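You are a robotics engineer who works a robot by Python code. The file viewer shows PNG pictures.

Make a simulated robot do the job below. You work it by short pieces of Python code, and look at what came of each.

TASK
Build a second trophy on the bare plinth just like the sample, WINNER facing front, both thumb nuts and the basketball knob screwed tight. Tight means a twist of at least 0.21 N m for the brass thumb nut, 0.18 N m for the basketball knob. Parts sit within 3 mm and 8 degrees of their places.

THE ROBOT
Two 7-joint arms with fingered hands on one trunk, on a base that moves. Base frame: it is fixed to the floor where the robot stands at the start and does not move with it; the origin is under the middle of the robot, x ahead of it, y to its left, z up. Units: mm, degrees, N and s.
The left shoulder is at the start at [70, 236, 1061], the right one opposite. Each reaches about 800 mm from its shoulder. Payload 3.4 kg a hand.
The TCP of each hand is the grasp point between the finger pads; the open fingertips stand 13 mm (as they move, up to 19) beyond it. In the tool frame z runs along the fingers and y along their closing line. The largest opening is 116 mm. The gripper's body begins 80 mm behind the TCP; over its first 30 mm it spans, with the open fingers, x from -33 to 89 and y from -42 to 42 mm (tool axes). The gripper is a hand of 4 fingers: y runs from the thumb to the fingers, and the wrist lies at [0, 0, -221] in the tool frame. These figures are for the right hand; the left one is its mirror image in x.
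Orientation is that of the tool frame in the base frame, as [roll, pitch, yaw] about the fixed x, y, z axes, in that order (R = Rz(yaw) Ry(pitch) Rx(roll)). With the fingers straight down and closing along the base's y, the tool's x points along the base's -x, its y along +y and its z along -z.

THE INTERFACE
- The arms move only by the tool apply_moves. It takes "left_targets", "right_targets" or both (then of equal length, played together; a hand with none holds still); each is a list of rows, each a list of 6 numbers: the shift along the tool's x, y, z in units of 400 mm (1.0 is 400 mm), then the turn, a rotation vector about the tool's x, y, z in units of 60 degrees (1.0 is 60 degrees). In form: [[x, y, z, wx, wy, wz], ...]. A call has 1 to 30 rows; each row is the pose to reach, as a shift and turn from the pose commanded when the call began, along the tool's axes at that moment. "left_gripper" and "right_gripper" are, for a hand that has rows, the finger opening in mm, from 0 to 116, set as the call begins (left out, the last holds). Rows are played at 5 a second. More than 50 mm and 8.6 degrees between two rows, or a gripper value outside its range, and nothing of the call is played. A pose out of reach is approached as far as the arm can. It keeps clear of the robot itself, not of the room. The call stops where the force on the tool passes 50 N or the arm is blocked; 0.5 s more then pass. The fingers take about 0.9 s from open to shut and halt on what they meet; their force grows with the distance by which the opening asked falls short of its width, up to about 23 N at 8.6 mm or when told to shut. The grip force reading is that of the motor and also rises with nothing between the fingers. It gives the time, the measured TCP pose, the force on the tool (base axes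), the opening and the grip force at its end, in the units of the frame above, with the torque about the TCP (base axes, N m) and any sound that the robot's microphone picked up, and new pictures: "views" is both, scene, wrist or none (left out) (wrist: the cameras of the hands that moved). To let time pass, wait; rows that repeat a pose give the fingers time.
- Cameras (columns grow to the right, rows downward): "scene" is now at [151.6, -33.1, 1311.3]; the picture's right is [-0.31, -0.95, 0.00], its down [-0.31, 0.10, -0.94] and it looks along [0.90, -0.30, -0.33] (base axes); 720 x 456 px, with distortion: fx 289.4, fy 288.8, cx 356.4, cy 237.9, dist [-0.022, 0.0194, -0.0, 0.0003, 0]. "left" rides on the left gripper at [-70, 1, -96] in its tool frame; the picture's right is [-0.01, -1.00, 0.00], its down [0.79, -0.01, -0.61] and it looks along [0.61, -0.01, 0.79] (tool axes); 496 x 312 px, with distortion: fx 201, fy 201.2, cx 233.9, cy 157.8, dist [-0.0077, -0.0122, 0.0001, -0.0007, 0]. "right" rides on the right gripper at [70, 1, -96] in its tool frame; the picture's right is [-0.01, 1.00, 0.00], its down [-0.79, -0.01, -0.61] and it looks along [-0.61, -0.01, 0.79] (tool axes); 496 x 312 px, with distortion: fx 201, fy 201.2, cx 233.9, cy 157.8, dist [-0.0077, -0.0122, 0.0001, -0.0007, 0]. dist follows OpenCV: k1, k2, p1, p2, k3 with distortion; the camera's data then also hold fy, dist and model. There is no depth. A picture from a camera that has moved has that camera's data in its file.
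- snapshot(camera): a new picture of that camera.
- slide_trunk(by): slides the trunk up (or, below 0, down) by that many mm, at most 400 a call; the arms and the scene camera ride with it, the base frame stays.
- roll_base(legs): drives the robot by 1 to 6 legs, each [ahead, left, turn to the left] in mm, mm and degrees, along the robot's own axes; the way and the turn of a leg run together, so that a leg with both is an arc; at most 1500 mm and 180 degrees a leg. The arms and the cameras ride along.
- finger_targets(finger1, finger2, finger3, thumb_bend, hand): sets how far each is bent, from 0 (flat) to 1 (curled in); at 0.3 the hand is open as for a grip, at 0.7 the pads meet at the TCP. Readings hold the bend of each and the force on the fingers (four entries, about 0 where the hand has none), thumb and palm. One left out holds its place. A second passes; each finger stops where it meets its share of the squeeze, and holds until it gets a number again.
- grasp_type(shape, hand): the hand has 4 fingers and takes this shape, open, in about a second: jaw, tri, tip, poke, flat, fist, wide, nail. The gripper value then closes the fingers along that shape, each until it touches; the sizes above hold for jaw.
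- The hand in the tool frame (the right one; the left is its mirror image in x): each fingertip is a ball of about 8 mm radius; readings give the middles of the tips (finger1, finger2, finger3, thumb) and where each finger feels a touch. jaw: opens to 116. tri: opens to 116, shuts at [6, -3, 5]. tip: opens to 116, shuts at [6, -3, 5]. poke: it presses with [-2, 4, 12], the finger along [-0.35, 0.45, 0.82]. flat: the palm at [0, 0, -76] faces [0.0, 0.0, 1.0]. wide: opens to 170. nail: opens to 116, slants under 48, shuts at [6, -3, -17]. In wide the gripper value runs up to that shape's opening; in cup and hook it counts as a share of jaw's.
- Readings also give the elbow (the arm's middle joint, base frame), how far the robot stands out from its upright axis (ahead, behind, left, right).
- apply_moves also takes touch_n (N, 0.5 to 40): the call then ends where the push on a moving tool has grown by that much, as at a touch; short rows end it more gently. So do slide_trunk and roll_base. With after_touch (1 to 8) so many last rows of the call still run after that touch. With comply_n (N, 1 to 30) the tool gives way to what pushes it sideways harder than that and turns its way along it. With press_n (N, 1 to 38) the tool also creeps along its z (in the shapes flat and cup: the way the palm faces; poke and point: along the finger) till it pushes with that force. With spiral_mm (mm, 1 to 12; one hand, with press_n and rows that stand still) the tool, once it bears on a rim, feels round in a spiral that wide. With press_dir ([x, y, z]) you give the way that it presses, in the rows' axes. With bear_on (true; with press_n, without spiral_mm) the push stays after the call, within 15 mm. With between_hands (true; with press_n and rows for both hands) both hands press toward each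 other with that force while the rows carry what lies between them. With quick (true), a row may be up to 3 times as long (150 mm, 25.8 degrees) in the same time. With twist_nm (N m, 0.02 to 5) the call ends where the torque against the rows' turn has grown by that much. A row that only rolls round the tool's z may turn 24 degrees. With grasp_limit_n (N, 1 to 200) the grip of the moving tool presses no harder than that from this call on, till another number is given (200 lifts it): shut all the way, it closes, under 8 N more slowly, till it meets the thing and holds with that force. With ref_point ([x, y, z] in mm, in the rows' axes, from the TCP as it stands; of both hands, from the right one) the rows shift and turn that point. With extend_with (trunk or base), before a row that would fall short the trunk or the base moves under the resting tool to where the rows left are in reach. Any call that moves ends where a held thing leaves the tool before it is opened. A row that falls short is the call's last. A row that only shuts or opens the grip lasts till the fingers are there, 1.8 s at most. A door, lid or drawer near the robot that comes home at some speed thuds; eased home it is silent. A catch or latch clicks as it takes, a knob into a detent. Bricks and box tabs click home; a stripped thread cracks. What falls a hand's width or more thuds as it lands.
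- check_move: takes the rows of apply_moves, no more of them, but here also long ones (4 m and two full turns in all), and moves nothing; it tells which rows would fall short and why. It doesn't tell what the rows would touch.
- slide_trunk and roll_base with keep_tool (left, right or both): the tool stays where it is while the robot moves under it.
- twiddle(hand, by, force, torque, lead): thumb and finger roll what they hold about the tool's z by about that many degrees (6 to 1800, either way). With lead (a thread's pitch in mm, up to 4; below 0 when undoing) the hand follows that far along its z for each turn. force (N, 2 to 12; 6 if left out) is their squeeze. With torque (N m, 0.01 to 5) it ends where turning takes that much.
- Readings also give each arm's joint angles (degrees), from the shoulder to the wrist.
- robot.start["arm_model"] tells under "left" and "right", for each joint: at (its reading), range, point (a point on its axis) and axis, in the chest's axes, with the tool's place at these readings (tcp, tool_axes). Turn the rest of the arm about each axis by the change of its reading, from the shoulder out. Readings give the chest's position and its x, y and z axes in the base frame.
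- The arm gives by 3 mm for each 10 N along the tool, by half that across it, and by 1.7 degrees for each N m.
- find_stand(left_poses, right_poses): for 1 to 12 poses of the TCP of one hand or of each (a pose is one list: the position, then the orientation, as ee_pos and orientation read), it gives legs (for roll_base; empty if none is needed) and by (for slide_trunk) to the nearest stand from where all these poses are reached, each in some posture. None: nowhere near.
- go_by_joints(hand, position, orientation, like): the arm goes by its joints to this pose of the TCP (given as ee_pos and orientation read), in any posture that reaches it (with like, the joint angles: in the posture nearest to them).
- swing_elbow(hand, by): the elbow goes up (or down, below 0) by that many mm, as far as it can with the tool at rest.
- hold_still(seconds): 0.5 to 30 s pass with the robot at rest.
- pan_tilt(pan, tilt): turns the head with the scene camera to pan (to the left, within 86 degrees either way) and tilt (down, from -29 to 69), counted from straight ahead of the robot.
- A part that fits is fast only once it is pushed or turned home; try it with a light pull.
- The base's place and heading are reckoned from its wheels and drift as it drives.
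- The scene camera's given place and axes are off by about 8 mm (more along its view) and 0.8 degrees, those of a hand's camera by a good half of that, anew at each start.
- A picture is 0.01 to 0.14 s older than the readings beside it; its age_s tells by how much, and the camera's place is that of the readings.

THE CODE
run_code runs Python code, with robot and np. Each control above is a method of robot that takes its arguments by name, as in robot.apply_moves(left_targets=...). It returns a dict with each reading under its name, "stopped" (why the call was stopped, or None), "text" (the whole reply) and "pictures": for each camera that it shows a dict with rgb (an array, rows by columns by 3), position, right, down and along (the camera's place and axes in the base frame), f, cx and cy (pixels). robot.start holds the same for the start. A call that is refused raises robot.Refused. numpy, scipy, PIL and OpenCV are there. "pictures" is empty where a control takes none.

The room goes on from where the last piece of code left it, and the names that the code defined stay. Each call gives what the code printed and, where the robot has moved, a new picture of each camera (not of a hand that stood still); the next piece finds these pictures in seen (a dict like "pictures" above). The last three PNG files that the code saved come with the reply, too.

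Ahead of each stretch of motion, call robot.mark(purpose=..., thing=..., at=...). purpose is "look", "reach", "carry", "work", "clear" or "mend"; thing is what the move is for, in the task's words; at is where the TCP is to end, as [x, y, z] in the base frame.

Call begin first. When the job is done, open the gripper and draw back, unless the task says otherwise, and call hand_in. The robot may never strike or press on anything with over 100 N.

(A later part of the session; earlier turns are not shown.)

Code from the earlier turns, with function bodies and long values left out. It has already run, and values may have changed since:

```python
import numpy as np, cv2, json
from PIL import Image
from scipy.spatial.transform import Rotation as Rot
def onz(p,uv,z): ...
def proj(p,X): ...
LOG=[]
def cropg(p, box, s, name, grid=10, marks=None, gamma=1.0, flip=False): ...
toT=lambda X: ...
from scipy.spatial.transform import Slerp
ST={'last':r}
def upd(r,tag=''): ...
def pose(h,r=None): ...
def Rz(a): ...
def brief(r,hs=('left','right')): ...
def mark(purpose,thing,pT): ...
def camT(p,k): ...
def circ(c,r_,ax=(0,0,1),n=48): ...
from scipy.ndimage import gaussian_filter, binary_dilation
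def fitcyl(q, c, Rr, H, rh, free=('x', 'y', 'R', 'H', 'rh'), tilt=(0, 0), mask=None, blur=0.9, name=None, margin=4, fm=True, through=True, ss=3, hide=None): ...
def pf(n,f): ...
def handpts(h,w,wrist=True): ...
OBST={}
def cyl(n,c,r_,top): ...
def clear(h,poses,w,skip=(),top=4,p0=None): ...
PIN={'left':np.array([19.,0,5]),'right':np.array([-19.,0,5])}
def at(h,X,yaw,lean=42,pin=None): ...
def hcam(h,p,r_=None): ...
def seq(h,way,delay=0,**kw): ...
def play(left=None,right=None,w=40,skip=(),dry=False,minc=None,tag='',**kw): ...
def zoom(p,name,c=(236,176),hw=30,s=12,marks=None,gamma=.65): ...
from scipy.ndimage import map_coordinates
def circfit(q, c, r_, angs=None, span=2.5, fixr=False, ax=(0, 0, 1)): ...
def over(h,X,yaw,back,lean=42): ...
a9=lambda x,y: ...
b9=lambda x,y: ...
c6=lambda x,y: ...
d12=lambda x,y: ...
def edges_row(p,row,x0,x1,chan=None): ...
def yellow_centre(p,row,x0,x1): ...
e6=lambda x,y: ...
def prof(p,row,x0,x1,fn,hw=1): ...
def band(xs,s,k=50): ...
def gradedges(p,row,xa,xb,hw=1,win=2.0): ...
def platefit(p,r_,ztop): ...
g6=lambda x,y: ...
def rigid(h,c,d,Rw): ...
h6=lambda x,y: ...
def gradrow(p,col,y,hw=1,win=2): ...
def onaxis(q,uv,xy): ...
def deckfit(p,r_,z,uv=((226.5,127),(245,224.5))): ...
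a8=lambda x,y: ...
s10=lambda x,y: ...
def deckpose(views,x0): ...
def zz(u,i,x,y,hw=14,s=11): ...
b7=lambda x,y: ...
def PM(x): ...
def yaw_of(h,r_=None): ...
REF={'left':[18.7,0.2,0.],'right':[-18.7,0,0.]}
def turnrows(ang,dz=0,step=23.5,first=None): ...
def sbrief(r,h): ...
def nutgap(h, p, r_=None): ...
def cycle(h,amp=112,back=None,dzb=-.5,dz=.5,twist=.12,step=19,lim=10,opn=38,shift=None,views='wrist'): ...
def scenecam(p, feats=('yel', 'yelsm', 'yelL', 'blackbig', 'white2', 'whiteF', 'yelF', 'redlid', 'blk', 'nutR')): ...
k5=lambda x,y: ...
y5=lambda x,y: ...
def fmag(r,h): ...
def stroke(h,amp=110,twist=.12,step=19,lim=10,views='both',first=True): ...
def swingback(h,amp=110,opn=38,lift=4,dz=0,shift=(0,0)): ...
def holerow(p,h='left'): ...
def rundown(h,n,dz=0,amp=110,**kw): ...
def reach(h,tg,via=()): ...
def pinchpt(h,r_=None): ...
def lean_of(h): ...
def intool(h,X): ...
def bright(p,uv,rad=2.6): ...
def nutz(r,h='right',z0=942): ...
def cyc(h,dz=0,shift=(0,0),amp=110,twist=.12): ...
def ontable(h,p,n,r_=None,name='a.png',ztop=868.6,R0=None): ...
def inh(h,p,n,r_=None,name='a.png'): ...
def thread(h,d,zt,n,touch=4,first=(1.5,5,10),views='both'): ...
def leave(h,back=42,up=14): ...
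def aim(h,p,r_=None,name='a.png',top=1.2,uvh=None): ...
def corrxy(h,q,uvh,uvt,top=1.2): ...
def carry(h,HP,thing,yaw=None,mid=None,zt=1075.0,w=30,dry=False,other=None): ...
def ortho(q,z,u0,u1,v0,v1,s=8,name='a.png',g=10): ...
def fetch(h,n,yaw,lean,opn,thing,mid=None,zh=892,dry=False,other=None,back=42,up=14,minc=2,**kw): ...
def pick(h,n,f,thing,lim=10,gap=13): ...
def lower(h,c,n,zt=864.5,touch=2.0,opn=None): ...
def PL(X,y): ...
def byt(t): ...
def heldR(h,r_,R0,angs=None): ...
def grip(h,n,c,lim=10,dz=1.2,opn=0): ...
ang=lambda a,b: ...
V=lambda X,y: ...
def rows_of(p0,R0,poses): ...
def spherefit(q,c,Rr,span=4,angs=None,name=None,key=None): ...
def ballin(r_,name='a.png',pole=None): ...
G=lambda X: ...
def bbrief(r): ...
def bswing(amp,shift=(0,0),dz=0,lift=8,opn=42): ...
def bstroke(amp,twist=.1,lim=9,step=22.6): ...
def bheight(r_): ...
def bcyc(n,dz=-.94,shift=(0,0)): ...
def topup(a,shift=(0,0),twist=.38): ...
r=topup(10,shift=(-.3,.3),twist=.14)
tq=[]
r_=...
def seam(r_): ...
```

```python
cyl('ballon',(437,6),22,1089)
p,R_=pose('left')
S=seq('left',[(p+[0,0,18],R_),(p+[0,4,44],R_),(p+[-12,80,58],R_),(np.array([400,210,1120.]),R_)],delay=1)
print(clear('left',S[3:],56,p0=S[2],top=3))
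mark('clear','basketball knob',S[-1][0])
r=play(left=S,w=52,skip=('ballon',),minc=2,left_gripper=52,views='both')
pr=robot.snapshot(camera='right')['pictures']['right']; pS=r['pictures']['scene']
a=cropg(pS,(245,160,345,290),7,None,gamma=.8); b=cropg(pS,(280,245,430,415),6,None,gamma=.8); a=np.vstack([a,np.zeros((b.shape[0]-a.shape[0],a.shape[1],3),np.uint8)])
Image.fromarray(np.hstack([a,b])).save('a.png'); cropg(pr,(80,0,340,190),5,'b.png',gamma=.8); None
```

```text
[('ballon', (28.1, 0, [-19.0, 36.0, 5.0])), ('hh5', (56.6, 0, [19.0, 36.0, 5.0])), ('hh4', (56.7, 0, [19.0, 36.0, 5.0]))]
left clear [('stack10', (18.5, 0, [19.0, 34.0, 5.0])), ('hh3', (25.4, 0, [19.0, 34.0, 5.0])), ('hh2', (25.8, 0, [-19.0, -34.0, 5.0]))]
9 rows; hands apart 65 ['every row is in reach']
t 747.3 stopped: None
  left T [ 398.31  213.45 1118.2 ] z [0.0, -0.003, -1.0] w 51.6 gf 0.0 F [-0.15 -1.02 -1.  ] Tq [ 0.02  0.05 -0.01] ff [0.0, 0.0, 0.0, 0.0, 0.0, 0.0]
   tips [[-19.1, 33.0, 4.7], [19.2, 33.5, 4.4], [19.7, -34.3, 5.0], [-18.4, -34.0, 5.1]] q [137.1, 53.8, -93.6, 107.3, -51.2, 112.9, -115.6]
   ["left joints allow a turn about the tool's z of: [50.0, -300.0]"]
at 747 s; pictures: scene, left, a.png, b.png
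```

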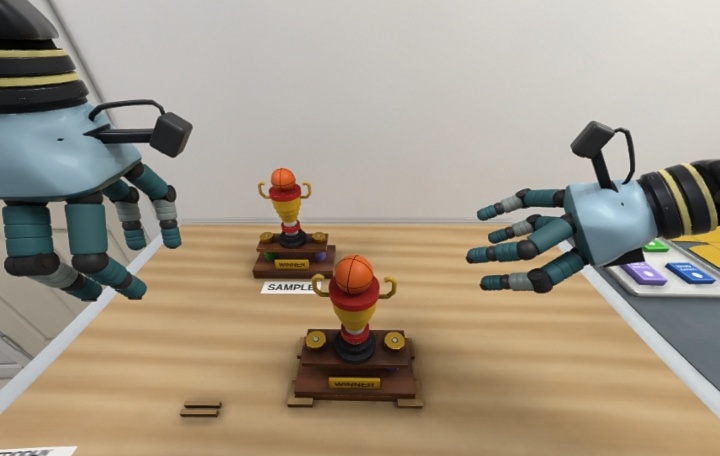

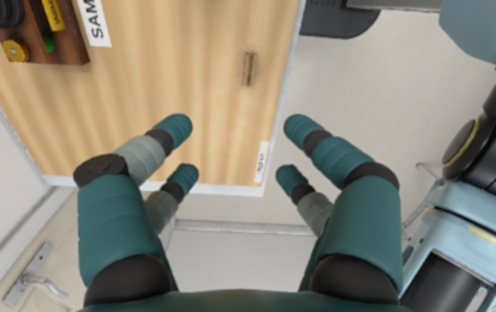

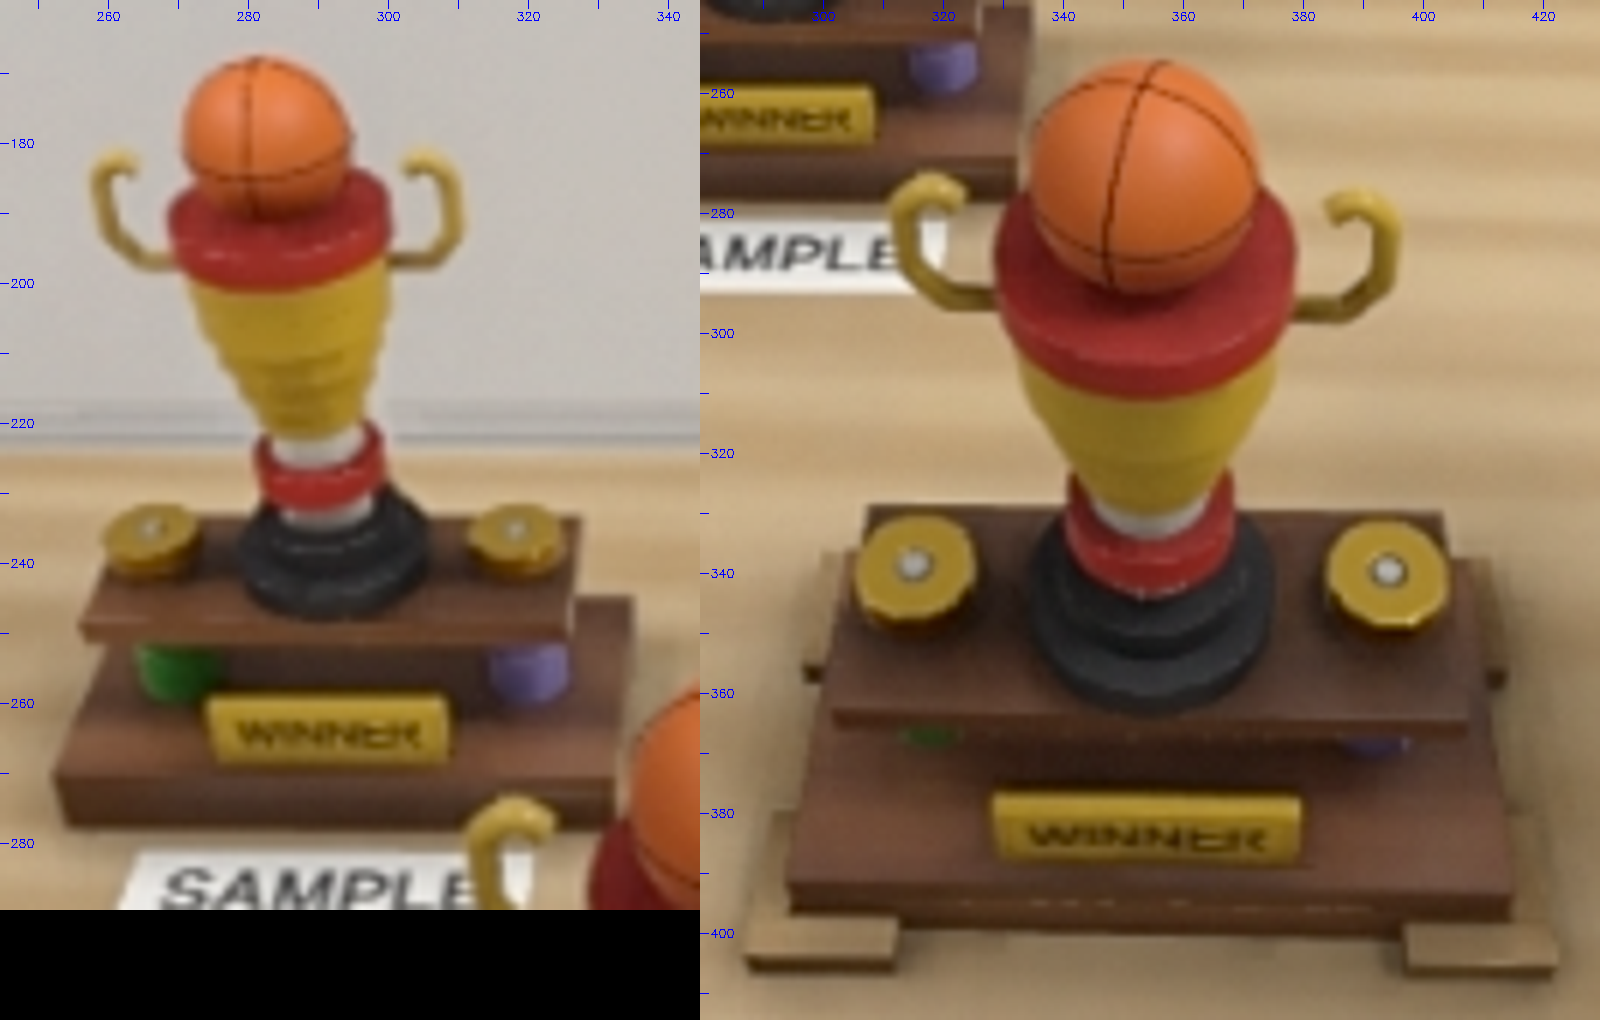

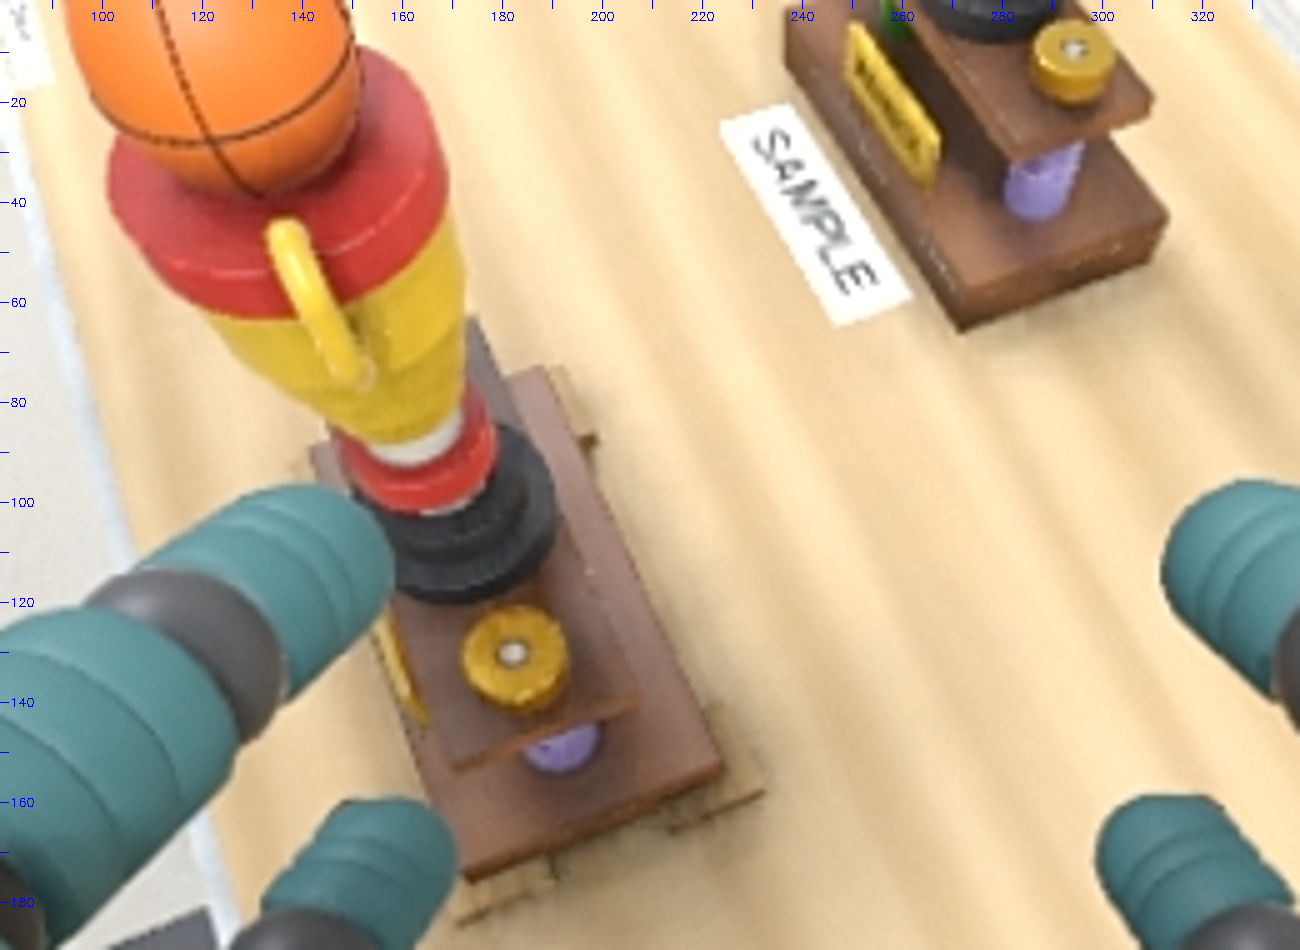

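```python
qs=camT(pS,'S'); ns={}
for n,c in (('L',[438,61,938.5]),('R',[438,-49,938.5]),('sL',[690,197,938.5]),('sR',[690,87,938.5])):
    ns[n]=fitcyl(qs,np.array(c,float),14,8,3.5,free=('x','y'),through=False)['c']
ax=(ns['L']+ns['R'])/2; axs=(ns['sL']+ns['sR'])/2
print('deck dirs',ang(ns['L'],ns['R']),ang(ns['sL'],ns['sR']),'axes',ax,axs)
px=lambda x,y:(280+(x-700+.5)/6-.5,245+(y+.5)/6-.5); ps=lambda x,y:(245+(x+.5)/7-.5,160+(y+.5)/7-.5)
print('handles: roots',ang(onz(qs,px(965,298),1029.5),onz(qs,px(1330,308),1029.5)),'tops',ang(onz(qs,px(930,184),1061.5),onz(qs,px(1362,199),1061.5)))
print('sample : roots',ang(onz(qs,ps(152,262),1029.5),onz(qs,ps(418,261),1029.5)),'tops',ang(onz(qs,ps(115,158),1061.5),onz(qs,ps(425,158),1061.5)))
for nm,a_ in(('ours',ax),('sample',axs)):
    s=spherefit(qs,np.r_[a_[:2],1066.5],21,span=3,angs=np.arange(200,340,4)); cb=onaxis(qs,s['uv'],a_); D=np.linalg.norm(cb-s['o'])
    # fix the radius so that both are measured alike: top outline of the ball
    top=cb[2]+(D*np.sin(s['al'])-21.2)/np.hypot(*s['a'][:2])
    print(nm,'ball centre',np.round(cb,1),'R %.1f'%(D*np.sin(s['al'])),'-> z at R 21.2: %.1f'%top)
print('plate ends ours',onz(qs,px(992,795),902)-ax,onz(qs,px(1302,799),902)-ax); print('plate ends sample',onz(qs,ps(206,697),902)-axs,onz(qs,ps(448,696),902)-axs)
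ims=[np.vstack([cropg(p_,b_,9,None,0,gamma=.8) for b_ in((300,323,330,353),(380,323,410,353))]) for p_ in [byt(t)['pictures']['scene'] for t in (447,532.5,590.6,657.2,695.1)]+[pS]]
Image.fromarray(np.hstack(ims)).save('a.png')
```

```text
deck dirs 89.51926079237046 89.8403895567494 axes [438.56   5.88 938.5 ] [690.27 142.22 938.5 ]
handles: roots 88.24452545432575 tops 87.44089943367109
sample : roots 90.28476439044191 tops 89.66476436744627
ours ball centre [ 438.6    5.9 1064.5] R 21.7 -> z at R 21.2: 1065.2
sample ball centre [ 690.1  142.7 1065.4] R 21.2 -> z at R 21.2: 1065.4
plate ends ours [-35.29  36.28 -36.5 ] [-35.63 -35.18 -36.5 ]
plate ends sample [-34.86  36.34 -36.5 ] [-34.01 -36.2  -36.5 ]
at 747 s; pictures: a.png
```

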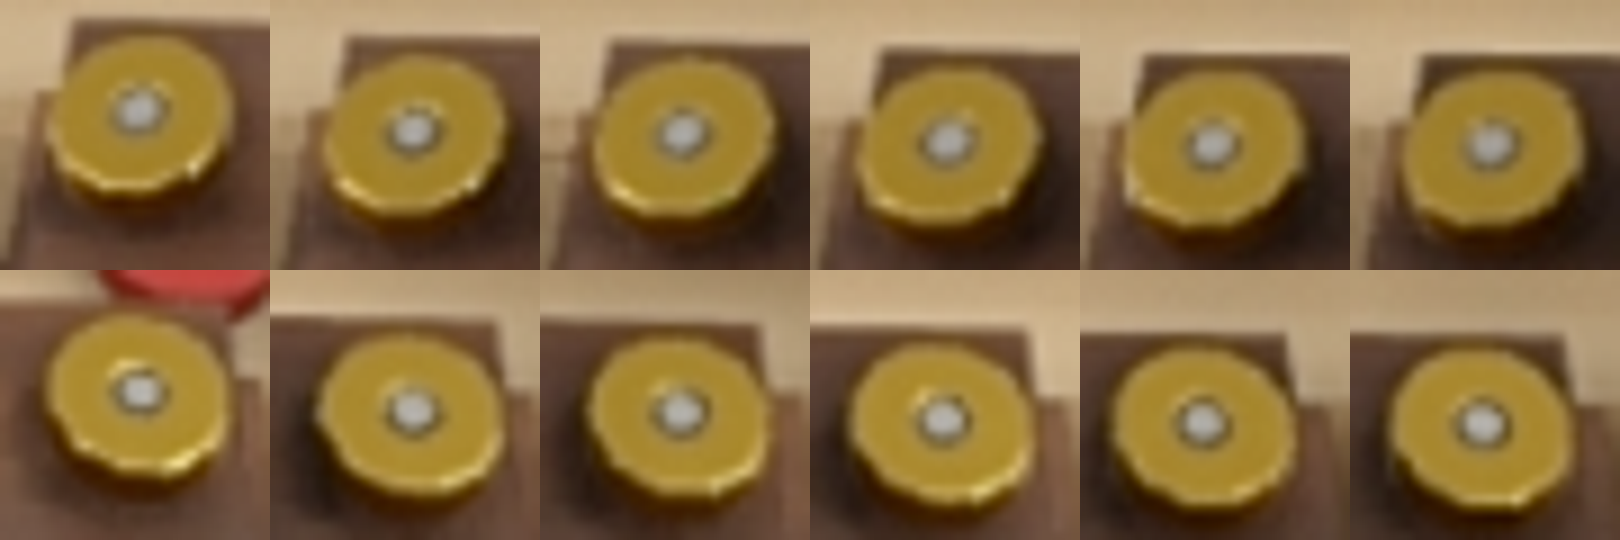

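```python
def facets(q,c,zs=939.0):
    c=np.r_[c[:2],zs]
    if (c-q['position'])@q['along']<40: return None
    uv=proj(q,circ(c,17))
    if (uv<2).any() or (uv[:,0]>493).any() or (uv[:,1]>309).any(): return None
    c,rr,e=circfit(q,c,14,span=3.5)
    if not 12.8<rr<15 or e>.22: return None
    img=gaussian_filter(q['rgb'].astype(float),(.4,.4,0)); s=np.linspace(-1.6,1.6,33); th=np.radians(np.arange(0,360,2.)); rad=[];w=[]
    for a in th:
        uv=proj(q,c+np.outer(rr+s,[np.cos(a),np.sin(a),0])); pr_=np.stack([map_coordinates(img[...,k],uv[:,::-1].T,order=3,mode='nearest',prefilter=False) for k in range(3)],1)
        g=np.linalg.norm(np.gradient(pr_,s,axis=0),axis=1); ww=np.clip(g-.5*g.max(),0,None); rad.append((ww*s).sum()/ww.sum()); w.append(g.max())
    rad=np.array(rad); rad-=gaussian_filter(rad,6,mode='wrap'); w=np.clip(np.array(w)/np.median(w),0,1); rad=np.clip(rad,-.4,.4)
    z={n:(w*rad*np.exp(1j*n*th)).sum()/w.sum()*2 for n in range(8,19)}
    return c,rr,z
for nm,c in (('L',[437.5,61]),('R',[437,-48.5])):
    for tg,x in LOG+[('',dict(ST['last'],pictures={'right':pr}))]:
        if x.get('time_s',0)>(270 if nm=='L' else 440) and x.get('pictures'):
            for h in('left','right'):
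                if h in x['pictures']:
                    try: o=facets(hcam(h,x['pictures'][h],x),np.array(c))
                    except Exception as e: o=None
                    if o:
                        z=o[2]; nb=max(z,key=lambda n:abs(z[n])); print(nm,x['time_s'],h[0],'R %.1f best n %d | n12 amp %.2f phase %.1f'%(o[1],nb,abs(z[12]),np.degrees(np.angle(z[12]))/12))
```

```text
L 271.1 l R 13.3 best n 12 | n12 amp 0.13 phase 10.3
L 291.3 r R 13.1 best n 12 | n12 amp 0.20 phase 13.0
L 304.3 r R 12.9 best n 8 | n12 amp 0.03 phase 5.8
L 326.1 r R 14.3 best n 12 | n12 amp 0.15 phase 13.3
L 355.7 r R 13.9 best n 14 | n12 amp 0.16 phase -12.9
L 358.8 r R 14.7 best n 10 | n12 amp 0.08 phase -14.5
L 438.8 r R 13.5 best n 10 | n12 amp 0.00 phase 4.7
L 448.9 l R 13.1 best n 12 | n12 amp 0.14 phase -13.9
L 462.1 l R 14.1 best n 12 | n12 amp 0.10 phase 11.8
L 462.1 r R 13.3 best n 11 | n12 amp 0.09 phase -13.9
L 464.8 l R 14.1 best n 12 | n12 amp 0.16 phase 11.0
L 469.5 l R 13.8 best n 12 | n12 amp 0.15 phase 11.2
L 496.5 r R 13.1 best n 12 | n12 amp 0.14 phase 11.8
L 502.3 r R 13.2 best n 11 | n12 amp 0.03 phase -7.9
L 519.3 r R 13.8 best n 13 | n12 amp 0.08 phase -14.2
L 524.2 r R 13.6 best n 12 | n12 amp 0.13 phase 10.8
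L 545.8 r R 14.4 best n 8 | n12 amp 0.07 phase 3.5
L 560.9 r R 13.3 best n 11 | n12 amp 0.03 phase 9.0
L 563.0 r R 13.7 best n 9 | n12 amp 0.10 phase 11.8
L 566.9 r R 14.3 best n 9 | n12 amp 0.13 phase 1.6
L 582.5 r R 15.0 best n 13 | n12 amp 0.06 phase -13.1
L 586.7 r R 14.8 best n 10 | n12 amp 0.11 phase -13.8
L 608.8 l R 13.8 best n 9 | n12 amp 0.03 phase -14.7
L 627.9 l R 14.0 best n 12 | n12 amp 0.10 phase 13.9
L 631.5 l R 14.0 best n 12 | n12 amp 0.15 phase 13.7
L 646.5 l R 13.7 best n 12 | n12 amp 0.06 phase 9.8
L 650.3 l R 13.9 best n 12 | n12 amp 0.16 phase -13.6
L 672.4 r R 14.6 best n 14 | n12 amp 0.02 phase 3.6
L 676.2 r R 13.6 best n 11 | n12 amp 0.09 phase 14.1
L 682.8 l R 14.0 best n 12 | n12 amp 0.12 phase -14.7
L 685.4 l R 14.1 best n 12 | n12 amp 0.15 phase 14.4
L 690.7 l R 14.9 best n 16 | n12 amp 0.03 phase -9.9
L 695.1 l R 14.0 best n 12 | n12 amp 0.06 phase 14.8
L 703.8 l R 13.9 best n 11 | n12 amp 0.05 phase -12.6
L 712.0 l R 13.9 best n 11 | n12 amp 0.05 phase 14.2
L 720.3 l R 14.0 best n 12 | n12 amp 0.12 phase -14.8
L 725.8 l R 14.6 best n 8 | n12 amp 0.02 phase 9.9
L 730.3 l R 13.9 best n 12 | n12 amp 0.06 phase -13.7
L 740.7 l R 13.2 best n 15 | n12 amp 0.05 phase 8.2
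L 747.3 r R 13.6 best n 9 | n12 amp 0.11 phase -8.8
R 469.5 l R 12.9 best n 10 | n12 amp 0.07 phase -14.9
R 475.9 r R 13.5 best n 12 | n12 amp 0.11 phase 11.2
R 478.0 r R 13.3 best n 12 | n12 amp 0.14 phase 10.7
R 483.7 r R 13.4 best n 12 | n12 amp 0.14 phase 10.5
R 496.5 r R 13.4 best n 12 | n12 amp 0.14 phase 12.1
R 502.3 r R 13.2 best n 12 | n12 amp 0.22 phase 11.8
R 524.2 r R 13.0 best n 12 | n12 amp 0.19 phase 10.5
R 540.6 r R 13.5 best n 12 | n12 amp 0.12 phase 12.0
R 545.8 r R 13.3 best n 12 | n12 amp 0.17 phase 12.4
R 560.9 r R 13.4 best n 12 | n12 amp 0.15 phase 11.7
R 566.9 r R 13.2 best n 12 | n12 amp 0.21 phase 11.8
R 582.5 r R 13.4 best n 12 | n12 amp 0.12 phase 13.1
R 586.7 r R 13.2 best n 12 | n12 amp 0.18 phase 12.0
R 608.8 l R 13.9 best n 10 | n12 amp 0.06 phase 8.7
R 608.8 r R 13.3 best n 12 | n12 amp 0.11 phase 11.9
R 613.0 r R 13.2 best n 12 | n12 amp 0.15 phase 13.2
R 631.5 l R 13.6 best n 12 | n12 amp 0.09 phase 13.9
R 646.5 l R 13.7 best n 15 | n12 amp 0.04 phase -3.8
R 648.8 l R 13.8 best n 8 | n12 amp 0.06 phase -5.7
R 650.3 l R 13.2 best n 13 | n12 amp 0.06 phase 14.3
R 669.7 r R 13.3 best n 10 | n12 amp 0.08 phase 12.8
R 672.4 r R 13.8 best n 12 | n12 amp 0.15 phase -14.1
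R 676.2 r R 13.6 best n 10 | n12 amp 0.06 phase -13.3
R 690.7 l R 14.0 best n 12 | n12 amp 0.12 phase -14.2
R 695.1 l R 13.9 best n 12 | n12 amp 0.09 phase -14.9
R 699.5 l R 14.0 best n 12 | n12 amp 0.13 phase 14.5
R 703.8 l R 13.9 best n 12 | n12 amp 0.09 phase 13.7
R 707.7 l R 13.9 best n 12 | n12 amp 0.16 phase 14.4
R 712.0 l R 13.9 best n 12 | n12 amp 0.12 phase 14.8
R 716.1 l R 14.0 best n 12 | n12 amp 0.15 phase 14.1
R 720.3 l R 14.0 best n 12 | n12 amp 0.08 phase 13.8
R 725.8 l R 14.0 best n 12 | n12 amp 0.15 phase 13.5
R 730.3 l R 13.9 best n 12 | n12 amp 0.09 phase 13.8
R 737.2 l R 14.1 best n 12 | n12 amp 0.14 phase 13.6
R 740.7 l R 14.1 best n 12 | n12 amp 0.11 phase 14.8
R 742.6 l R 14.0 best n 12 | n12 amp 0.15 phase 14.6
R 747.3 r R 13.5 best n 8 | n12 amp 0.03 phase 12.5
at 747 s; pictures: none, as the robot has not moved
```

```python
AX=np.array([437.3,6.0]); NUT={'left':np.array([437.5,61.0]),'right':np.array([436.8,-48.7])}
DISCS=list(zip([29,22,13,18.9,13,15.8,19.8,23.3,26.7,28.2,30],925.3+10.9*np.arange(11)))
hp=np.array([(28,1029.5),(40,1029.5),(48,1038),(49,1053),(44,1061.5),(37,1058)]); tt=np.linspace(0,5,30)
HPTS=np.array([[AX[0],AX[1]+s*np.interp(t,range(6),hp[:,0]),np.interp(t,range(6),hp[:,1])] for s in(1,-1) for t in tt])
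def tclear(h,poses,w,p0=None):
    Hp=handpts(h,w); ps=[p0 or pose(h)]+list(poses); out={}
    for i,((a,Ra),(b,Rb)) in enumerate(zip(ps[:-1],ps[1:])):
        sl=Slerp([0,1],Rot.from_matrix([Ra,Rb]))
        for t in(.33,.66,1):
            X=a+(b-a)*t+Hp[:,:3]@sl(t).as_matrix().T; rho=np.linalg.norm(X[:,:2]-AX,axis=1)
            D={'handles':(np.linalg.norm(X[:,None]-HPTS[None],axis=2).min(1)-3),'ball':np.linalg.norm(X-np.r_[AX,1066],axis=1)-22,
               'discs':np.min([np.hypot(np.maximum(rho-R_-1,0),np.maximum(np.abs(X[:,2]-z-5.45)-5.45,0)) for R_,z in DISCS],0)}
            for n,d in D.items():
                d=d-Hp[:,3]; j=d.argmin()
                if n not in out or d[j]<out[n][0]: out[n]=(round(float(d[j]),1),i,Hp[j,:3].round().tolist())
    return out
for n in [k for k in OBST if k.startswith(('hh','stack')) and k not in('stackL','stackR')]+['rod','ballon']: OBST.pop(n,None)
for h,ys in(('right',(90,80,66)),('left',(-68,-78,-92))):
    for ln in (56,62):
        for y in ys:
            tg=at(h,np.r_[NUT[h],935.8],y,ln); hv=at(h,np.r_[NUT[h],957],y,ln)
            print(h,ln,y,{k:v[0] for k,v in tclear(h,[tg],42,p0=hv).items()},'shut',tclear(h,[tg],4,p0=tg)['discs'][0],clear(h,[tg],42,p0=hv,skip=('nutL','nutR2'),top=1),reach(h,tg,via=[at(h,np.r_[NUT[h]-Rz(y)[:2,0]*70,990],y,ln)])[0][:90])
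```

```text
right 56 90 {'handles': 20.3, 'ball': 46.9, 'discs': 15.7} shut 6.6 [('deck', (2.0, 0, [-19.0, 29.0, 5.0]))] every row is in reach
right 56 80 {'handles': 20.3, 'ball': 46.7, 'discs': 10.1} shut 4.5 [('deck', (2.0, 0, [-19.0, 29.0, 5.0]))] every row is in reach
right 56 66 {'handles': 20.1, 'ball': 45.1, 'discs': 1.6} shut 3.0 [('deck', (2.0, 0, [-19.0, -29.0, 5.0]))] right hand would fall short: row 1 (row 1: joint 4 at its end (1 is at the shoulder); shor
right 62 90 {'handles': 32.4, 'ball': 60.7, 'discs': 18.4} shut 9.9 [('deck', (2.0, 0, [-19.0, 29.0, 5.0]))] every row is in reach
right 62 80 {'handles': 32.4, 'ball': 60.3, 'discs': 13.1} shut 7.9 [('deck', (2.0, 0, [-19.0, 29.0, 5.0]))] every row is in reach
right 62 66 {'handles': 32.1, 'ball': 57.2, 'discs': 4.9} shut 6.2 [('deck', (2.0, 0, [-19.0, -29.0, 5.0]))] right hand would fall short: row 1, 2 (row 1: joint 4 at its end (1 is at the shoulder); s
left 56 -68 {'handles': 20.2, 'ball': 45.6, 'discs': 2.6} shut 3.4 [('deck', (2.0, 0, [19.0, -29.0, 5.0]))] every row is in reach
left 56 -78 {'handles': 20.5, 'ball': 46.8, 'discs': 8.7} shut 4.3 [('deck', (2.0, 0, [19.0, -29.0, 5.0]))] every row is in reach
left 56 -92 {'handles': 20.6, 'ball': 47.2, 'discs': 15.2} shut 6.5 [('deck', (2.0, 0, [19.0, -29.0, 5.0]))] every row is in reach
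left 62 -68 {'handles': 32.2, 'ball': 57.8, 'discs': 5.9} shut 6.6 [('deck', (2.0, 0, [19.0, -29.0, 5.0]))] every row is in reach
left 62 -78 {'handles': 32.5, 'ball': 60.4, 'discs': 11.7} shut 7.8 [('deck', (2.0, 0, [19.0, -29.0, 5.0]))] every row is in reach
left 62 -92 {'handles': 32.7, 'ball': 61.0, 'discs': 17.9} shut 9.9 [('deck', (2.0, 0, [19.0, -29.0, 5.0]))] every row is in reach
at 747 s; pictures: scene
```

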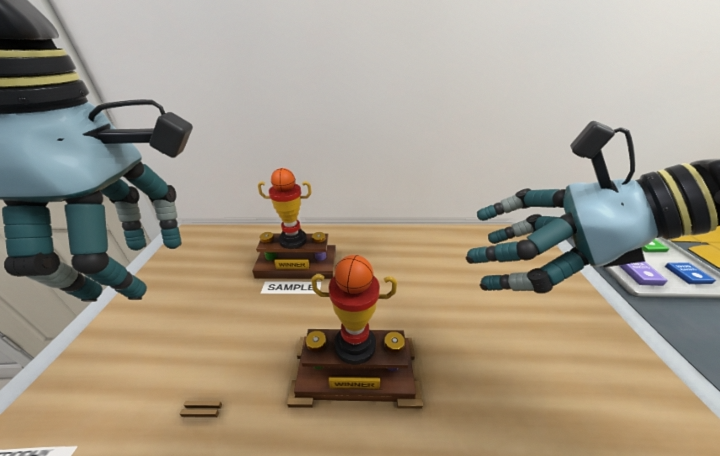

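```python
PEND=(pS,pr)
SR=seq('right',[at('right',[442,-128,990],88,61),at('right',[436.8,-72,958],94,62),at('right',[436.8,-56,951],94,62)],n=11)
SL=seq('left',[at('left',[425,165,1030],-85,40),at('left',[437,95,965],-84,61),at('left',[437.5,68,951],-84,62)],n=13)
print(tclear('right',SR,44)); print(tclear('left',SL,44))
print(reach('right',at('right',np.r_[NUT['right'],933],78,62),via=[SR[3],SR[-1]]),reach('left',at('left',np.r_[NUT['left'],933],-100,62),via=[SL[5],SL[-1]]))
mark('mend','brass thumb nuts',SR[-1][0])
if min(v[0] for h,S in(('right',SR),('left',SL)) for v in tclear(h,S,44).values())>9:
    r=play(left=SL,right=SR,w=44,skip=('nutL','nutR2'),minc=8,left_gripper=44,right_gripper=44,views='both')
    NC={}
    for h,nm in(('right','a.png'),('left','b.png')):
        q=hcam(h,r['pictures'][h]); c,rr,e=circfit(q,np.r_[NUT[h],938.8],13.7,span=4); NC[h]=c; print(h,c,round(rr,2),round(e,2),'pinch',pinchpt(h))
        uv=proj(q,c)[0]; zoom(r['pictures'][h],nm,(int(uv[0]),int(uv[1])),45,7,marks=[proj(q,circ(c,rr))])
```

```text
{'handles': (39.6, 9, [19.0, 30.0, 5.0]), 'ball': (65.6, 10, [19.0, 30.0, 5.0]), 'discs': (22.2, 10, [19.0, 30.0, 5.0])}
{'handles': (37.9, 11, [-19.0, -30.0, 5.0]), 'ball': (65.1, 12, [-19.0, -30.0, 5.0]), 'discs': (21.2, 12, [-19.0, -30.0, 5.0])}
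['every row is in reach'] ['every row is in reach']
left clear [('deck', (17.3, 12, [19.0, -30.0, 5.0])), ('stackL', (29.6, 12, [19.0, -30.0, 5.0])), ('plate', (44.8, 12, [19.0, -30.0, 5.0]))]
right clear [('deck', (17.2, 10, [-19.0, 30.0, 5.0])), ('stackR', (30.5, 12, [-19.0, 30.0, 5.0])), ('plate', (48.5, 12, [-19.0, -30.0, 5.0]))]
13 rows; hands apart 71 ['every row is in reach']
t 751.0 stopped: None
  left T [439.03  61.59 970.2 ] z [0.09, -0.876, -0.474] w 42.8 gf 0.0 F [ 0.15  0.16 -1.1 ] Tq [0.01 0.   0.  ] ff [0.0, 0.0, 0.0, 0.0, 0.0, 0.1]
   tips [[-19.4, 29.8, 4.7], [19.5, 29.8, 4.8], [18.8, -30.0, 4.9], [-19.8, -30.3, 5.2]] q [102.6, 73.1, -102.5, 129.2, -43.7, 37.3, -141.8]
  right T [437.39 -49.03 969.5 ] z [-0.065, 0.882, -0.466] w 44.3 gf 0.1 F [-0.74 -1.14  0.5 ] Tq [ 0.04 -0.03  0.01] ff [0.0, 0.0, 0.0, 0.0, 0.0, 0.1]
   tips [[18.0, 30.6, 3.8], [-19.1, 30.5, 4.2], [-18.8, -30.5, 4.6], [19.1, -30.0, 5.3]] q [88.8, 66.9, -88.2, 121.7, -40.5, 47.3, -149.4]
   ["left joints allow a turn about the tool's z of: [30.0, -340.0]", "right joints allow a turn about the tool's z of: [350.0, -30.0]"]
right [436.25 -47.89 938.8 ] 13.65 0.11 pinch [437.67 -53.46 950.36]
left [437.9   59.51 938.8 ] 13.71 0.14 pinch [438.54  66.17 951.1 ]
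at 751 s; pictures: scene, right, left, a.png, b.png
```

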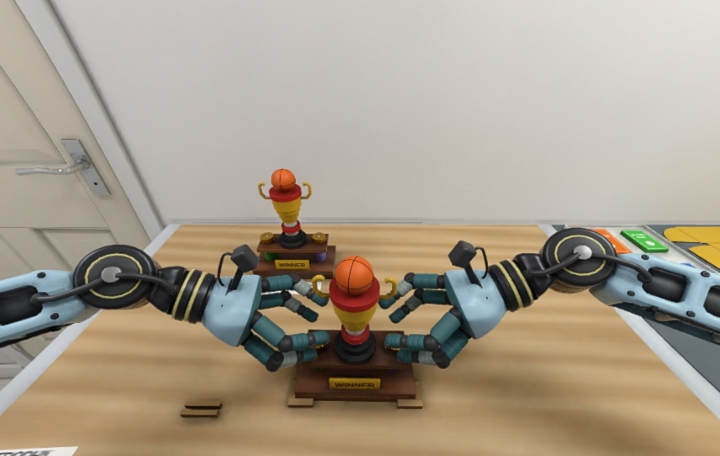

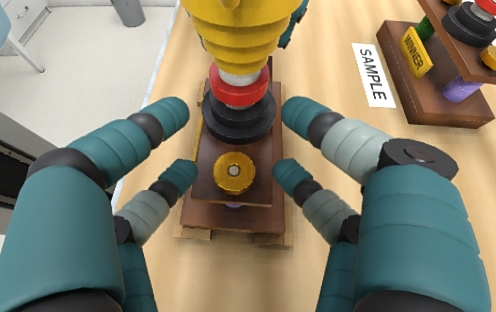

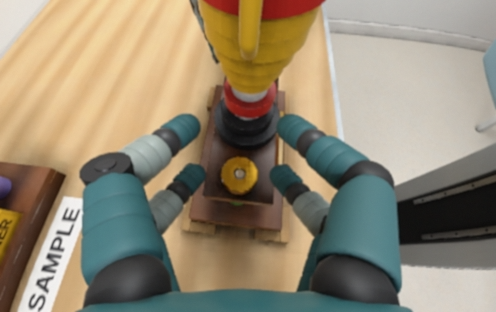

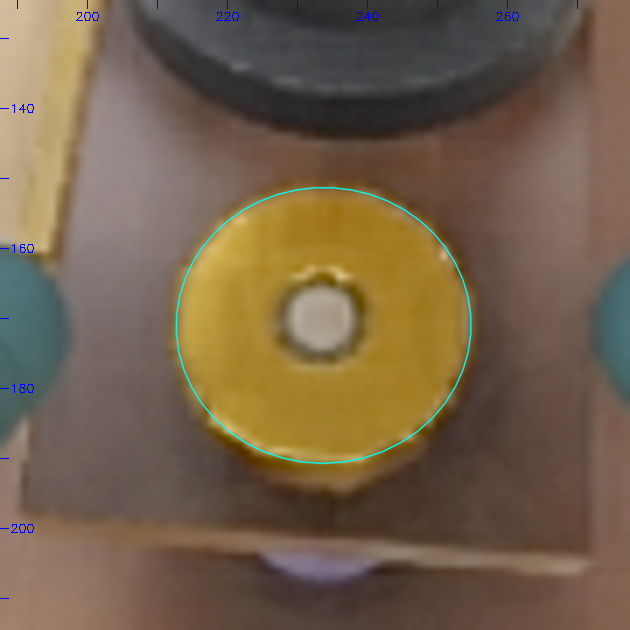

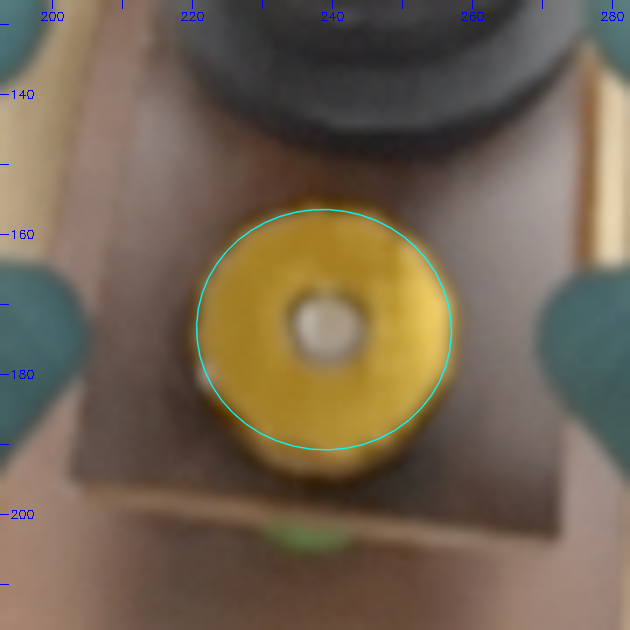

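```python
import inspect
print(NC)
for h in ['left','right']:
    print(h, pose(h)[0], toT(pinchpt(h)) if True else None)
```

```text
{'right': array([436.25, -47.89, 938.8 ]), 'left': array([437.9 ,  59.51, 938.8 ])}
left [439.03  61.59 970.2 ] [121.71  74.47 951.1 ]
right [437.39 -49.03 969.5 ] [163.47 -37.65 950.36]
at 751 s; pictures: none, as the robot has not moved
```

```python
from PIL import Image
ims={c:robot.snapshot(camera=c)['pictures'][c] for c in ('scene','left','right')}
W=Image.new('RGB',(1984,624))
W.paste(Image.fromarray(ims['left']['rgb']).resize((992,624),Image.LANCZOS),(0,0)); W.paste(Image.fromarray(ims['right']['rgb']).resize((992,624),Image.LANCZOS),(992,0)); W.save('/tmp/h.png')
Image.fromarray(ims['scene']['rgb']).resize((1440,912),Image.LANCZOS).save('/tmp/s.png')
brief(ST['last'])
print(PIN, REF)
for h in ['left','right']: print(h,pinchpt(h),yaw_of(h),lean_of(h))
```

```text
t 751.0 stopped: None
  left T [439.03  61.59 970.2 ] z [0.09, -0.876, -0.474] w 42.8 gf 0.0 F [ 0.15  0.16 -1.1 ] Tq [0.01 0.   0.  ] ff [0.0, 0.0, 0.0, 0.0, 0.0, 0.1]
   tips [[-19.4, 29.8, 4.7], [19.5, 29.8, 4.8], [18.8, -30.0, 4.9], [-19.8, -30.3, 5.2]] q [102.6, 73.1, -102.5, 129.2, -43.7, 37.3, -141.8]
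  right T [437.39 -49.03 969.5 ] z [-0.065, 0.882, -0.466] w 44.3 gf 0.1 F [-0.74 -1.14  0.5 ] Tq [ 0.04 -0.03  0.01] ff [0.0, 0.0, 0.0, 0.0, 0.0, 0.1]
   tips [[18.0, 30.6, 3.8], [-19.1, 30.5, 4.2], [-18.8, -30.5, 4.6], [19.1, -30.0, 5.3]] q [88.8, 66.9, -88.2, 121.7, -40.5, 47.3, -149.4]
   ["left joints allow a turn about the tool's z of: [30.0, -340.0]", "right joints allow a turn about the tool's z of: [350.0, -30.0]"]
{'left': array([19.,  0.,  5.]), 'right': array([-19.,   0.,   5.])} {'left': [18.7, 0.2, 0.0], 'right': [-18.7, 0, 0.0]}
left [438.54  66.17 951.1 ] -84.05000000000001 61.700046988126566
right [437.67 -53.46 950.36] 93.85000000000001 62.20041409174092
at 751 s; pictures: h.png, s.png
```

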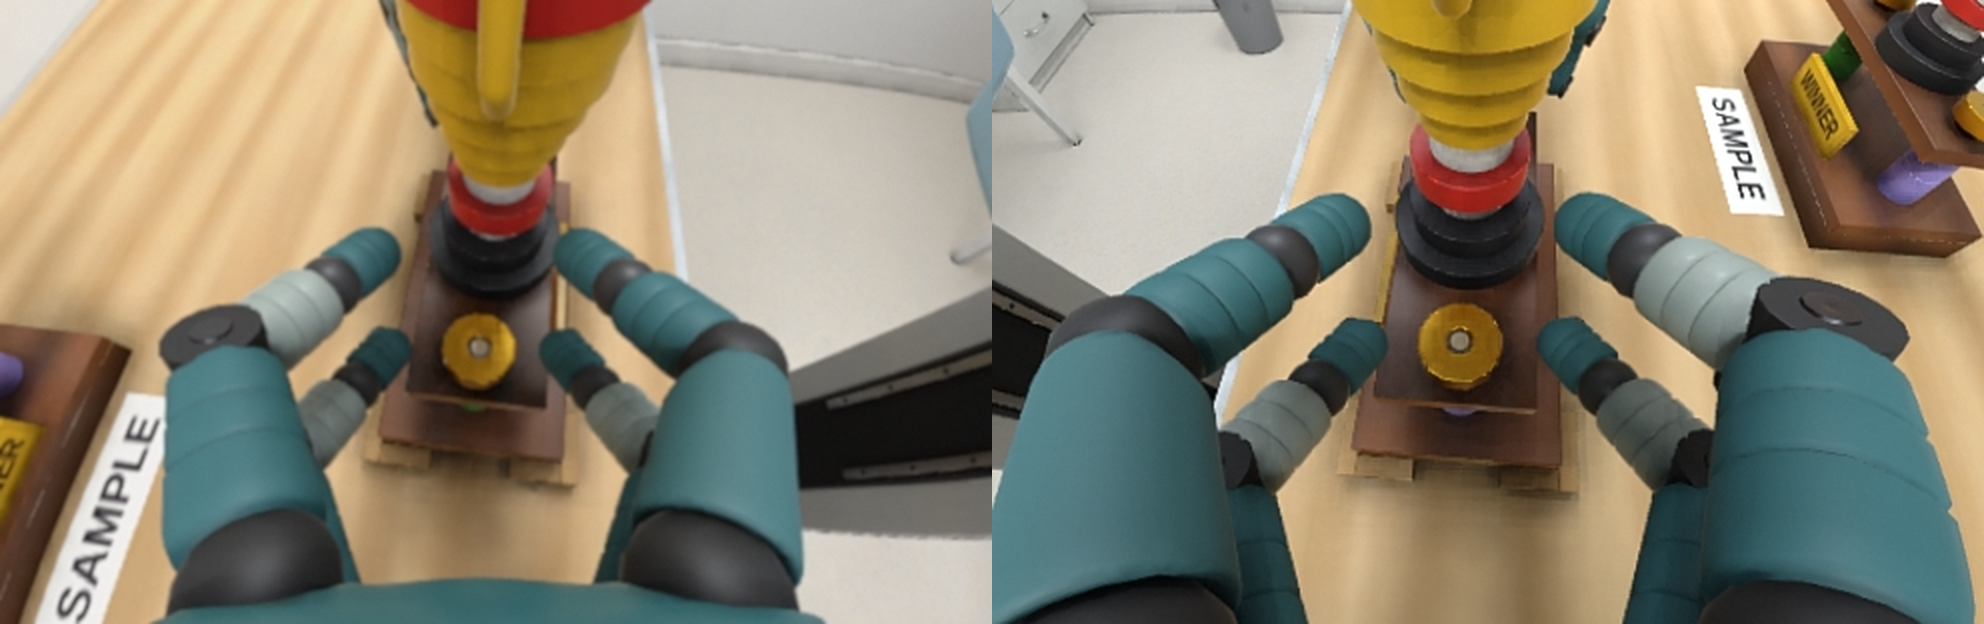

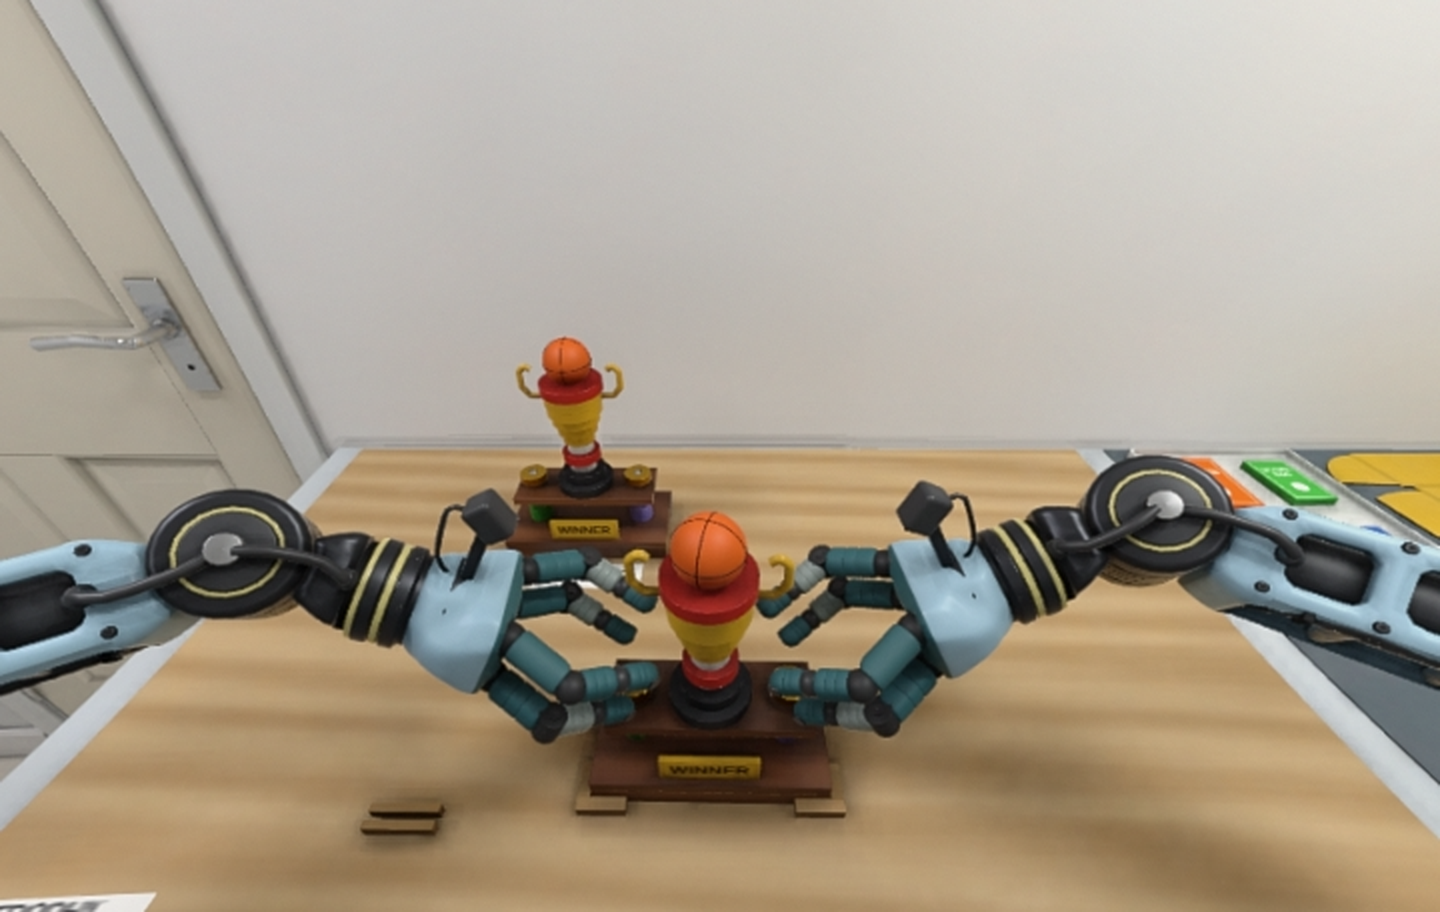

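```python
S={}
for h in ('left','right'):
    p,R_=pose(h); pn=pinchpt(h); d=np.r_[NC[h][:2],935.8]-pn
    S[h]=[(p+d*np.array([a,a,b]),R_) for a,b in ((.6,.3),(1,.6),(1,.85),(1,1))]
    print(h,d,tclear(h,S[h],44),tclear(h,S[h][-1:],0,S[h][-1]))
mark('mend','brass thumb nut',S['right'][-1][0])
r=upd(robot.apply_moves(left_targets=rows_of(*pose('left'),S['left']),right_targets=rows_of(*pose('right'),S['right']),touch_n=2,views='wrist'))
brief(r)
for h in ('left','right'): print(h,pinchpt(h),yaw_of(h),lean_of(h),r.get(h+'_touch'))
```

```text
left [ -0.65  -6.66 -15.3 ] {'handles': (30.5, 3, [-72.0, 0.0, -100.0]), 'ball': (58.7, 3, [-72.0, 0.0, -100.0]), 'discs': (14.3, 3, [-19.0, -30.0, 5.0])} {'handles': (30.5, 0, [-72.0, 0.0, -100.0]), 'ball': (58.7, 0, [-72.0, 0.0, -100.0]), 'discs': (7.0, 0, [-19.0, -8.0, 5.0])}
right [ -1.42   5.58 -14.56] {'handles': (31.9, 3, [72.0, 0.0, -100.0]), 'ball': (60.2, 2, [72.0, 0.0, -100.0]), 'discs': (15.7, 3, [19.0, 30.0, 5.0])} {'handles': (31.9, 0, [72.0, 0.0, -100.0]), 'ball': (60.2, 0, [72.0, 0.0, -100.0]), 'discs': (7.9, 0, [19.0, 8.0, 5.0])}
t 752.5 stopped: None
  left T [439.7   53.93 955.2 ] z [0.09, -0.876, -0.474] w 42.8 gf 0.0 F [-0.36  0.93 -0.2 ] Tq [-0.02 -0.03  0.01] ff [0.0, 0.0, 0.1, 0.0, 0.0, 0.0]
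   tips [[-19.4, 29.8, 4.7], [19.5, 29.8, 4.8], [18.8, -30.0, 4.9], [-19.8, -30.3, 5.2]] q [100.6, 71.5, -103.5, 129.3, -45.3, 34.5, -142.2]
  right T [435.22 -44.72 955.7 ] z [-0.063, 0.882, -0.466] w 44.3 gf 0.0 F [-0.29  0.21  0.  ] Tq [-0.02  0.03  0.  ] ff [0.0, 0.0, 0.0, 0.1, 0.1, 0.0]
   tips [[18.0, 30.6, 3.8], [-19.1, 30.5, 4.2], [-18.8, -30.5, 4.6], [19.1, -30.0, 5.3]] q [87.0, 66.5, -88.9, 122.2, -41.7, 45.5, -150.3]
   ["left joints allow a turn about the tool's z of: [30.0, -340.0]", "right joints allow a turn about the tool's z of: [360.0, -30.0]"]
left [439.21  58.51 936.1 ] -84.05000000000001 61.700046988126566 None
right [435.5  -49.15 936.56] 93.85000000000001 62.20018404120214 None
at 753 s; pictures: scene, right, left
```

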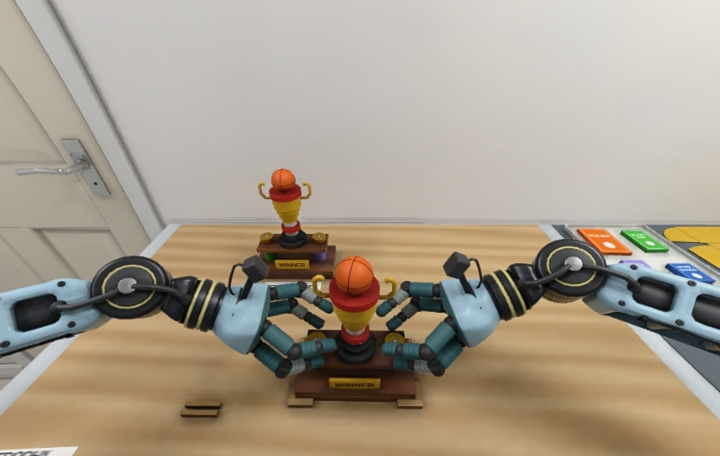

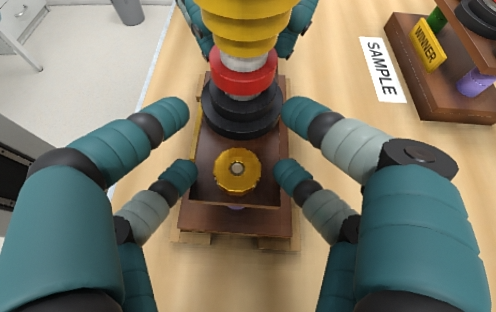

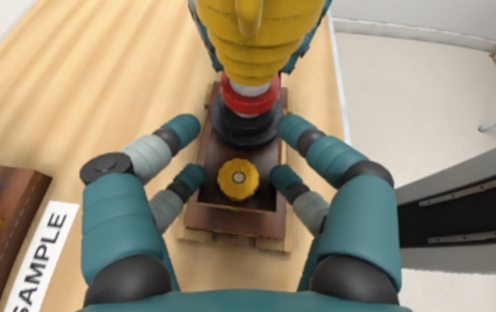

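```python
Q0={}
for h in ('left','right'):
    try:
        q=hcam(seen[h],h) if len(inspect.signature(hcam).parameters)>1 else hcam(h)
    except Exception as e:
        print('err',e); continue
    Q0[h]=q
```

```text
err unhashable type: 'dict'
err unhashable type: 'dict'
at 753 s; pictures: none, as the robot has not moved
```

```python
def nutmeas(h,pic=None,r_=None):
    pic=pic or robot.snapshot(camera=h)['pictures'][h]
    q=hcam(h,pic,r_); f=facets(q,NC[h])
    if f is None:
        print(h,'no facet fit',circfit(q,np.r_[NC[h][:2],939.],14,span=3.5)); return q,None
    c,rr,z=f; n=max(z,key=lambda k:abs(z[k]))
    print(h,'c',c.round(2),'r %.2f'%rr,'best n',n,'phase12 %.1f amp %.3f'%(np.degrees(np.angle(z[12]))/12%30,abs(z[12])),'pinch',pinchpt(h,r_))
    return q,f
for h in ('left','right'):
    Q0[h]=nutmeas(h,seen[h])
    nutmeas(h)
W=Image.new('RGB',(1600,800))
for i,h in enumerate(('left','right')):
    W.paste(Image.fromarray(seen[h]['rgb'][100:260,158:318]).resize((800,800),Image.LANCZOS),(800*i,0))
W.save('/tmp/h.png')
```

```text
left c [438.65  60.54 939.  ] r 13.80 best n 12 phase12 13.9 amp 0.188 pinch [439.21  58.51 936.1 ]
left c [438.65  60.54 939.  ] r 13.79 best n 12 phase12 13.9 amp 0.191 pinch [439.21  58.51 936.1 ]
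right c [436.4  -47.78 939.  ] r 13.70 best n 12 phase12 14.0 amp 0.174 pinch [435.5  -49.15 936.56]
right c [436.4  -47.77 939.  ] r 13.70 best n 12 phase12 14.1 amp 0.176 pinch [435.5  -49.15 936.56]
at 753 s; pictures: h.png
```

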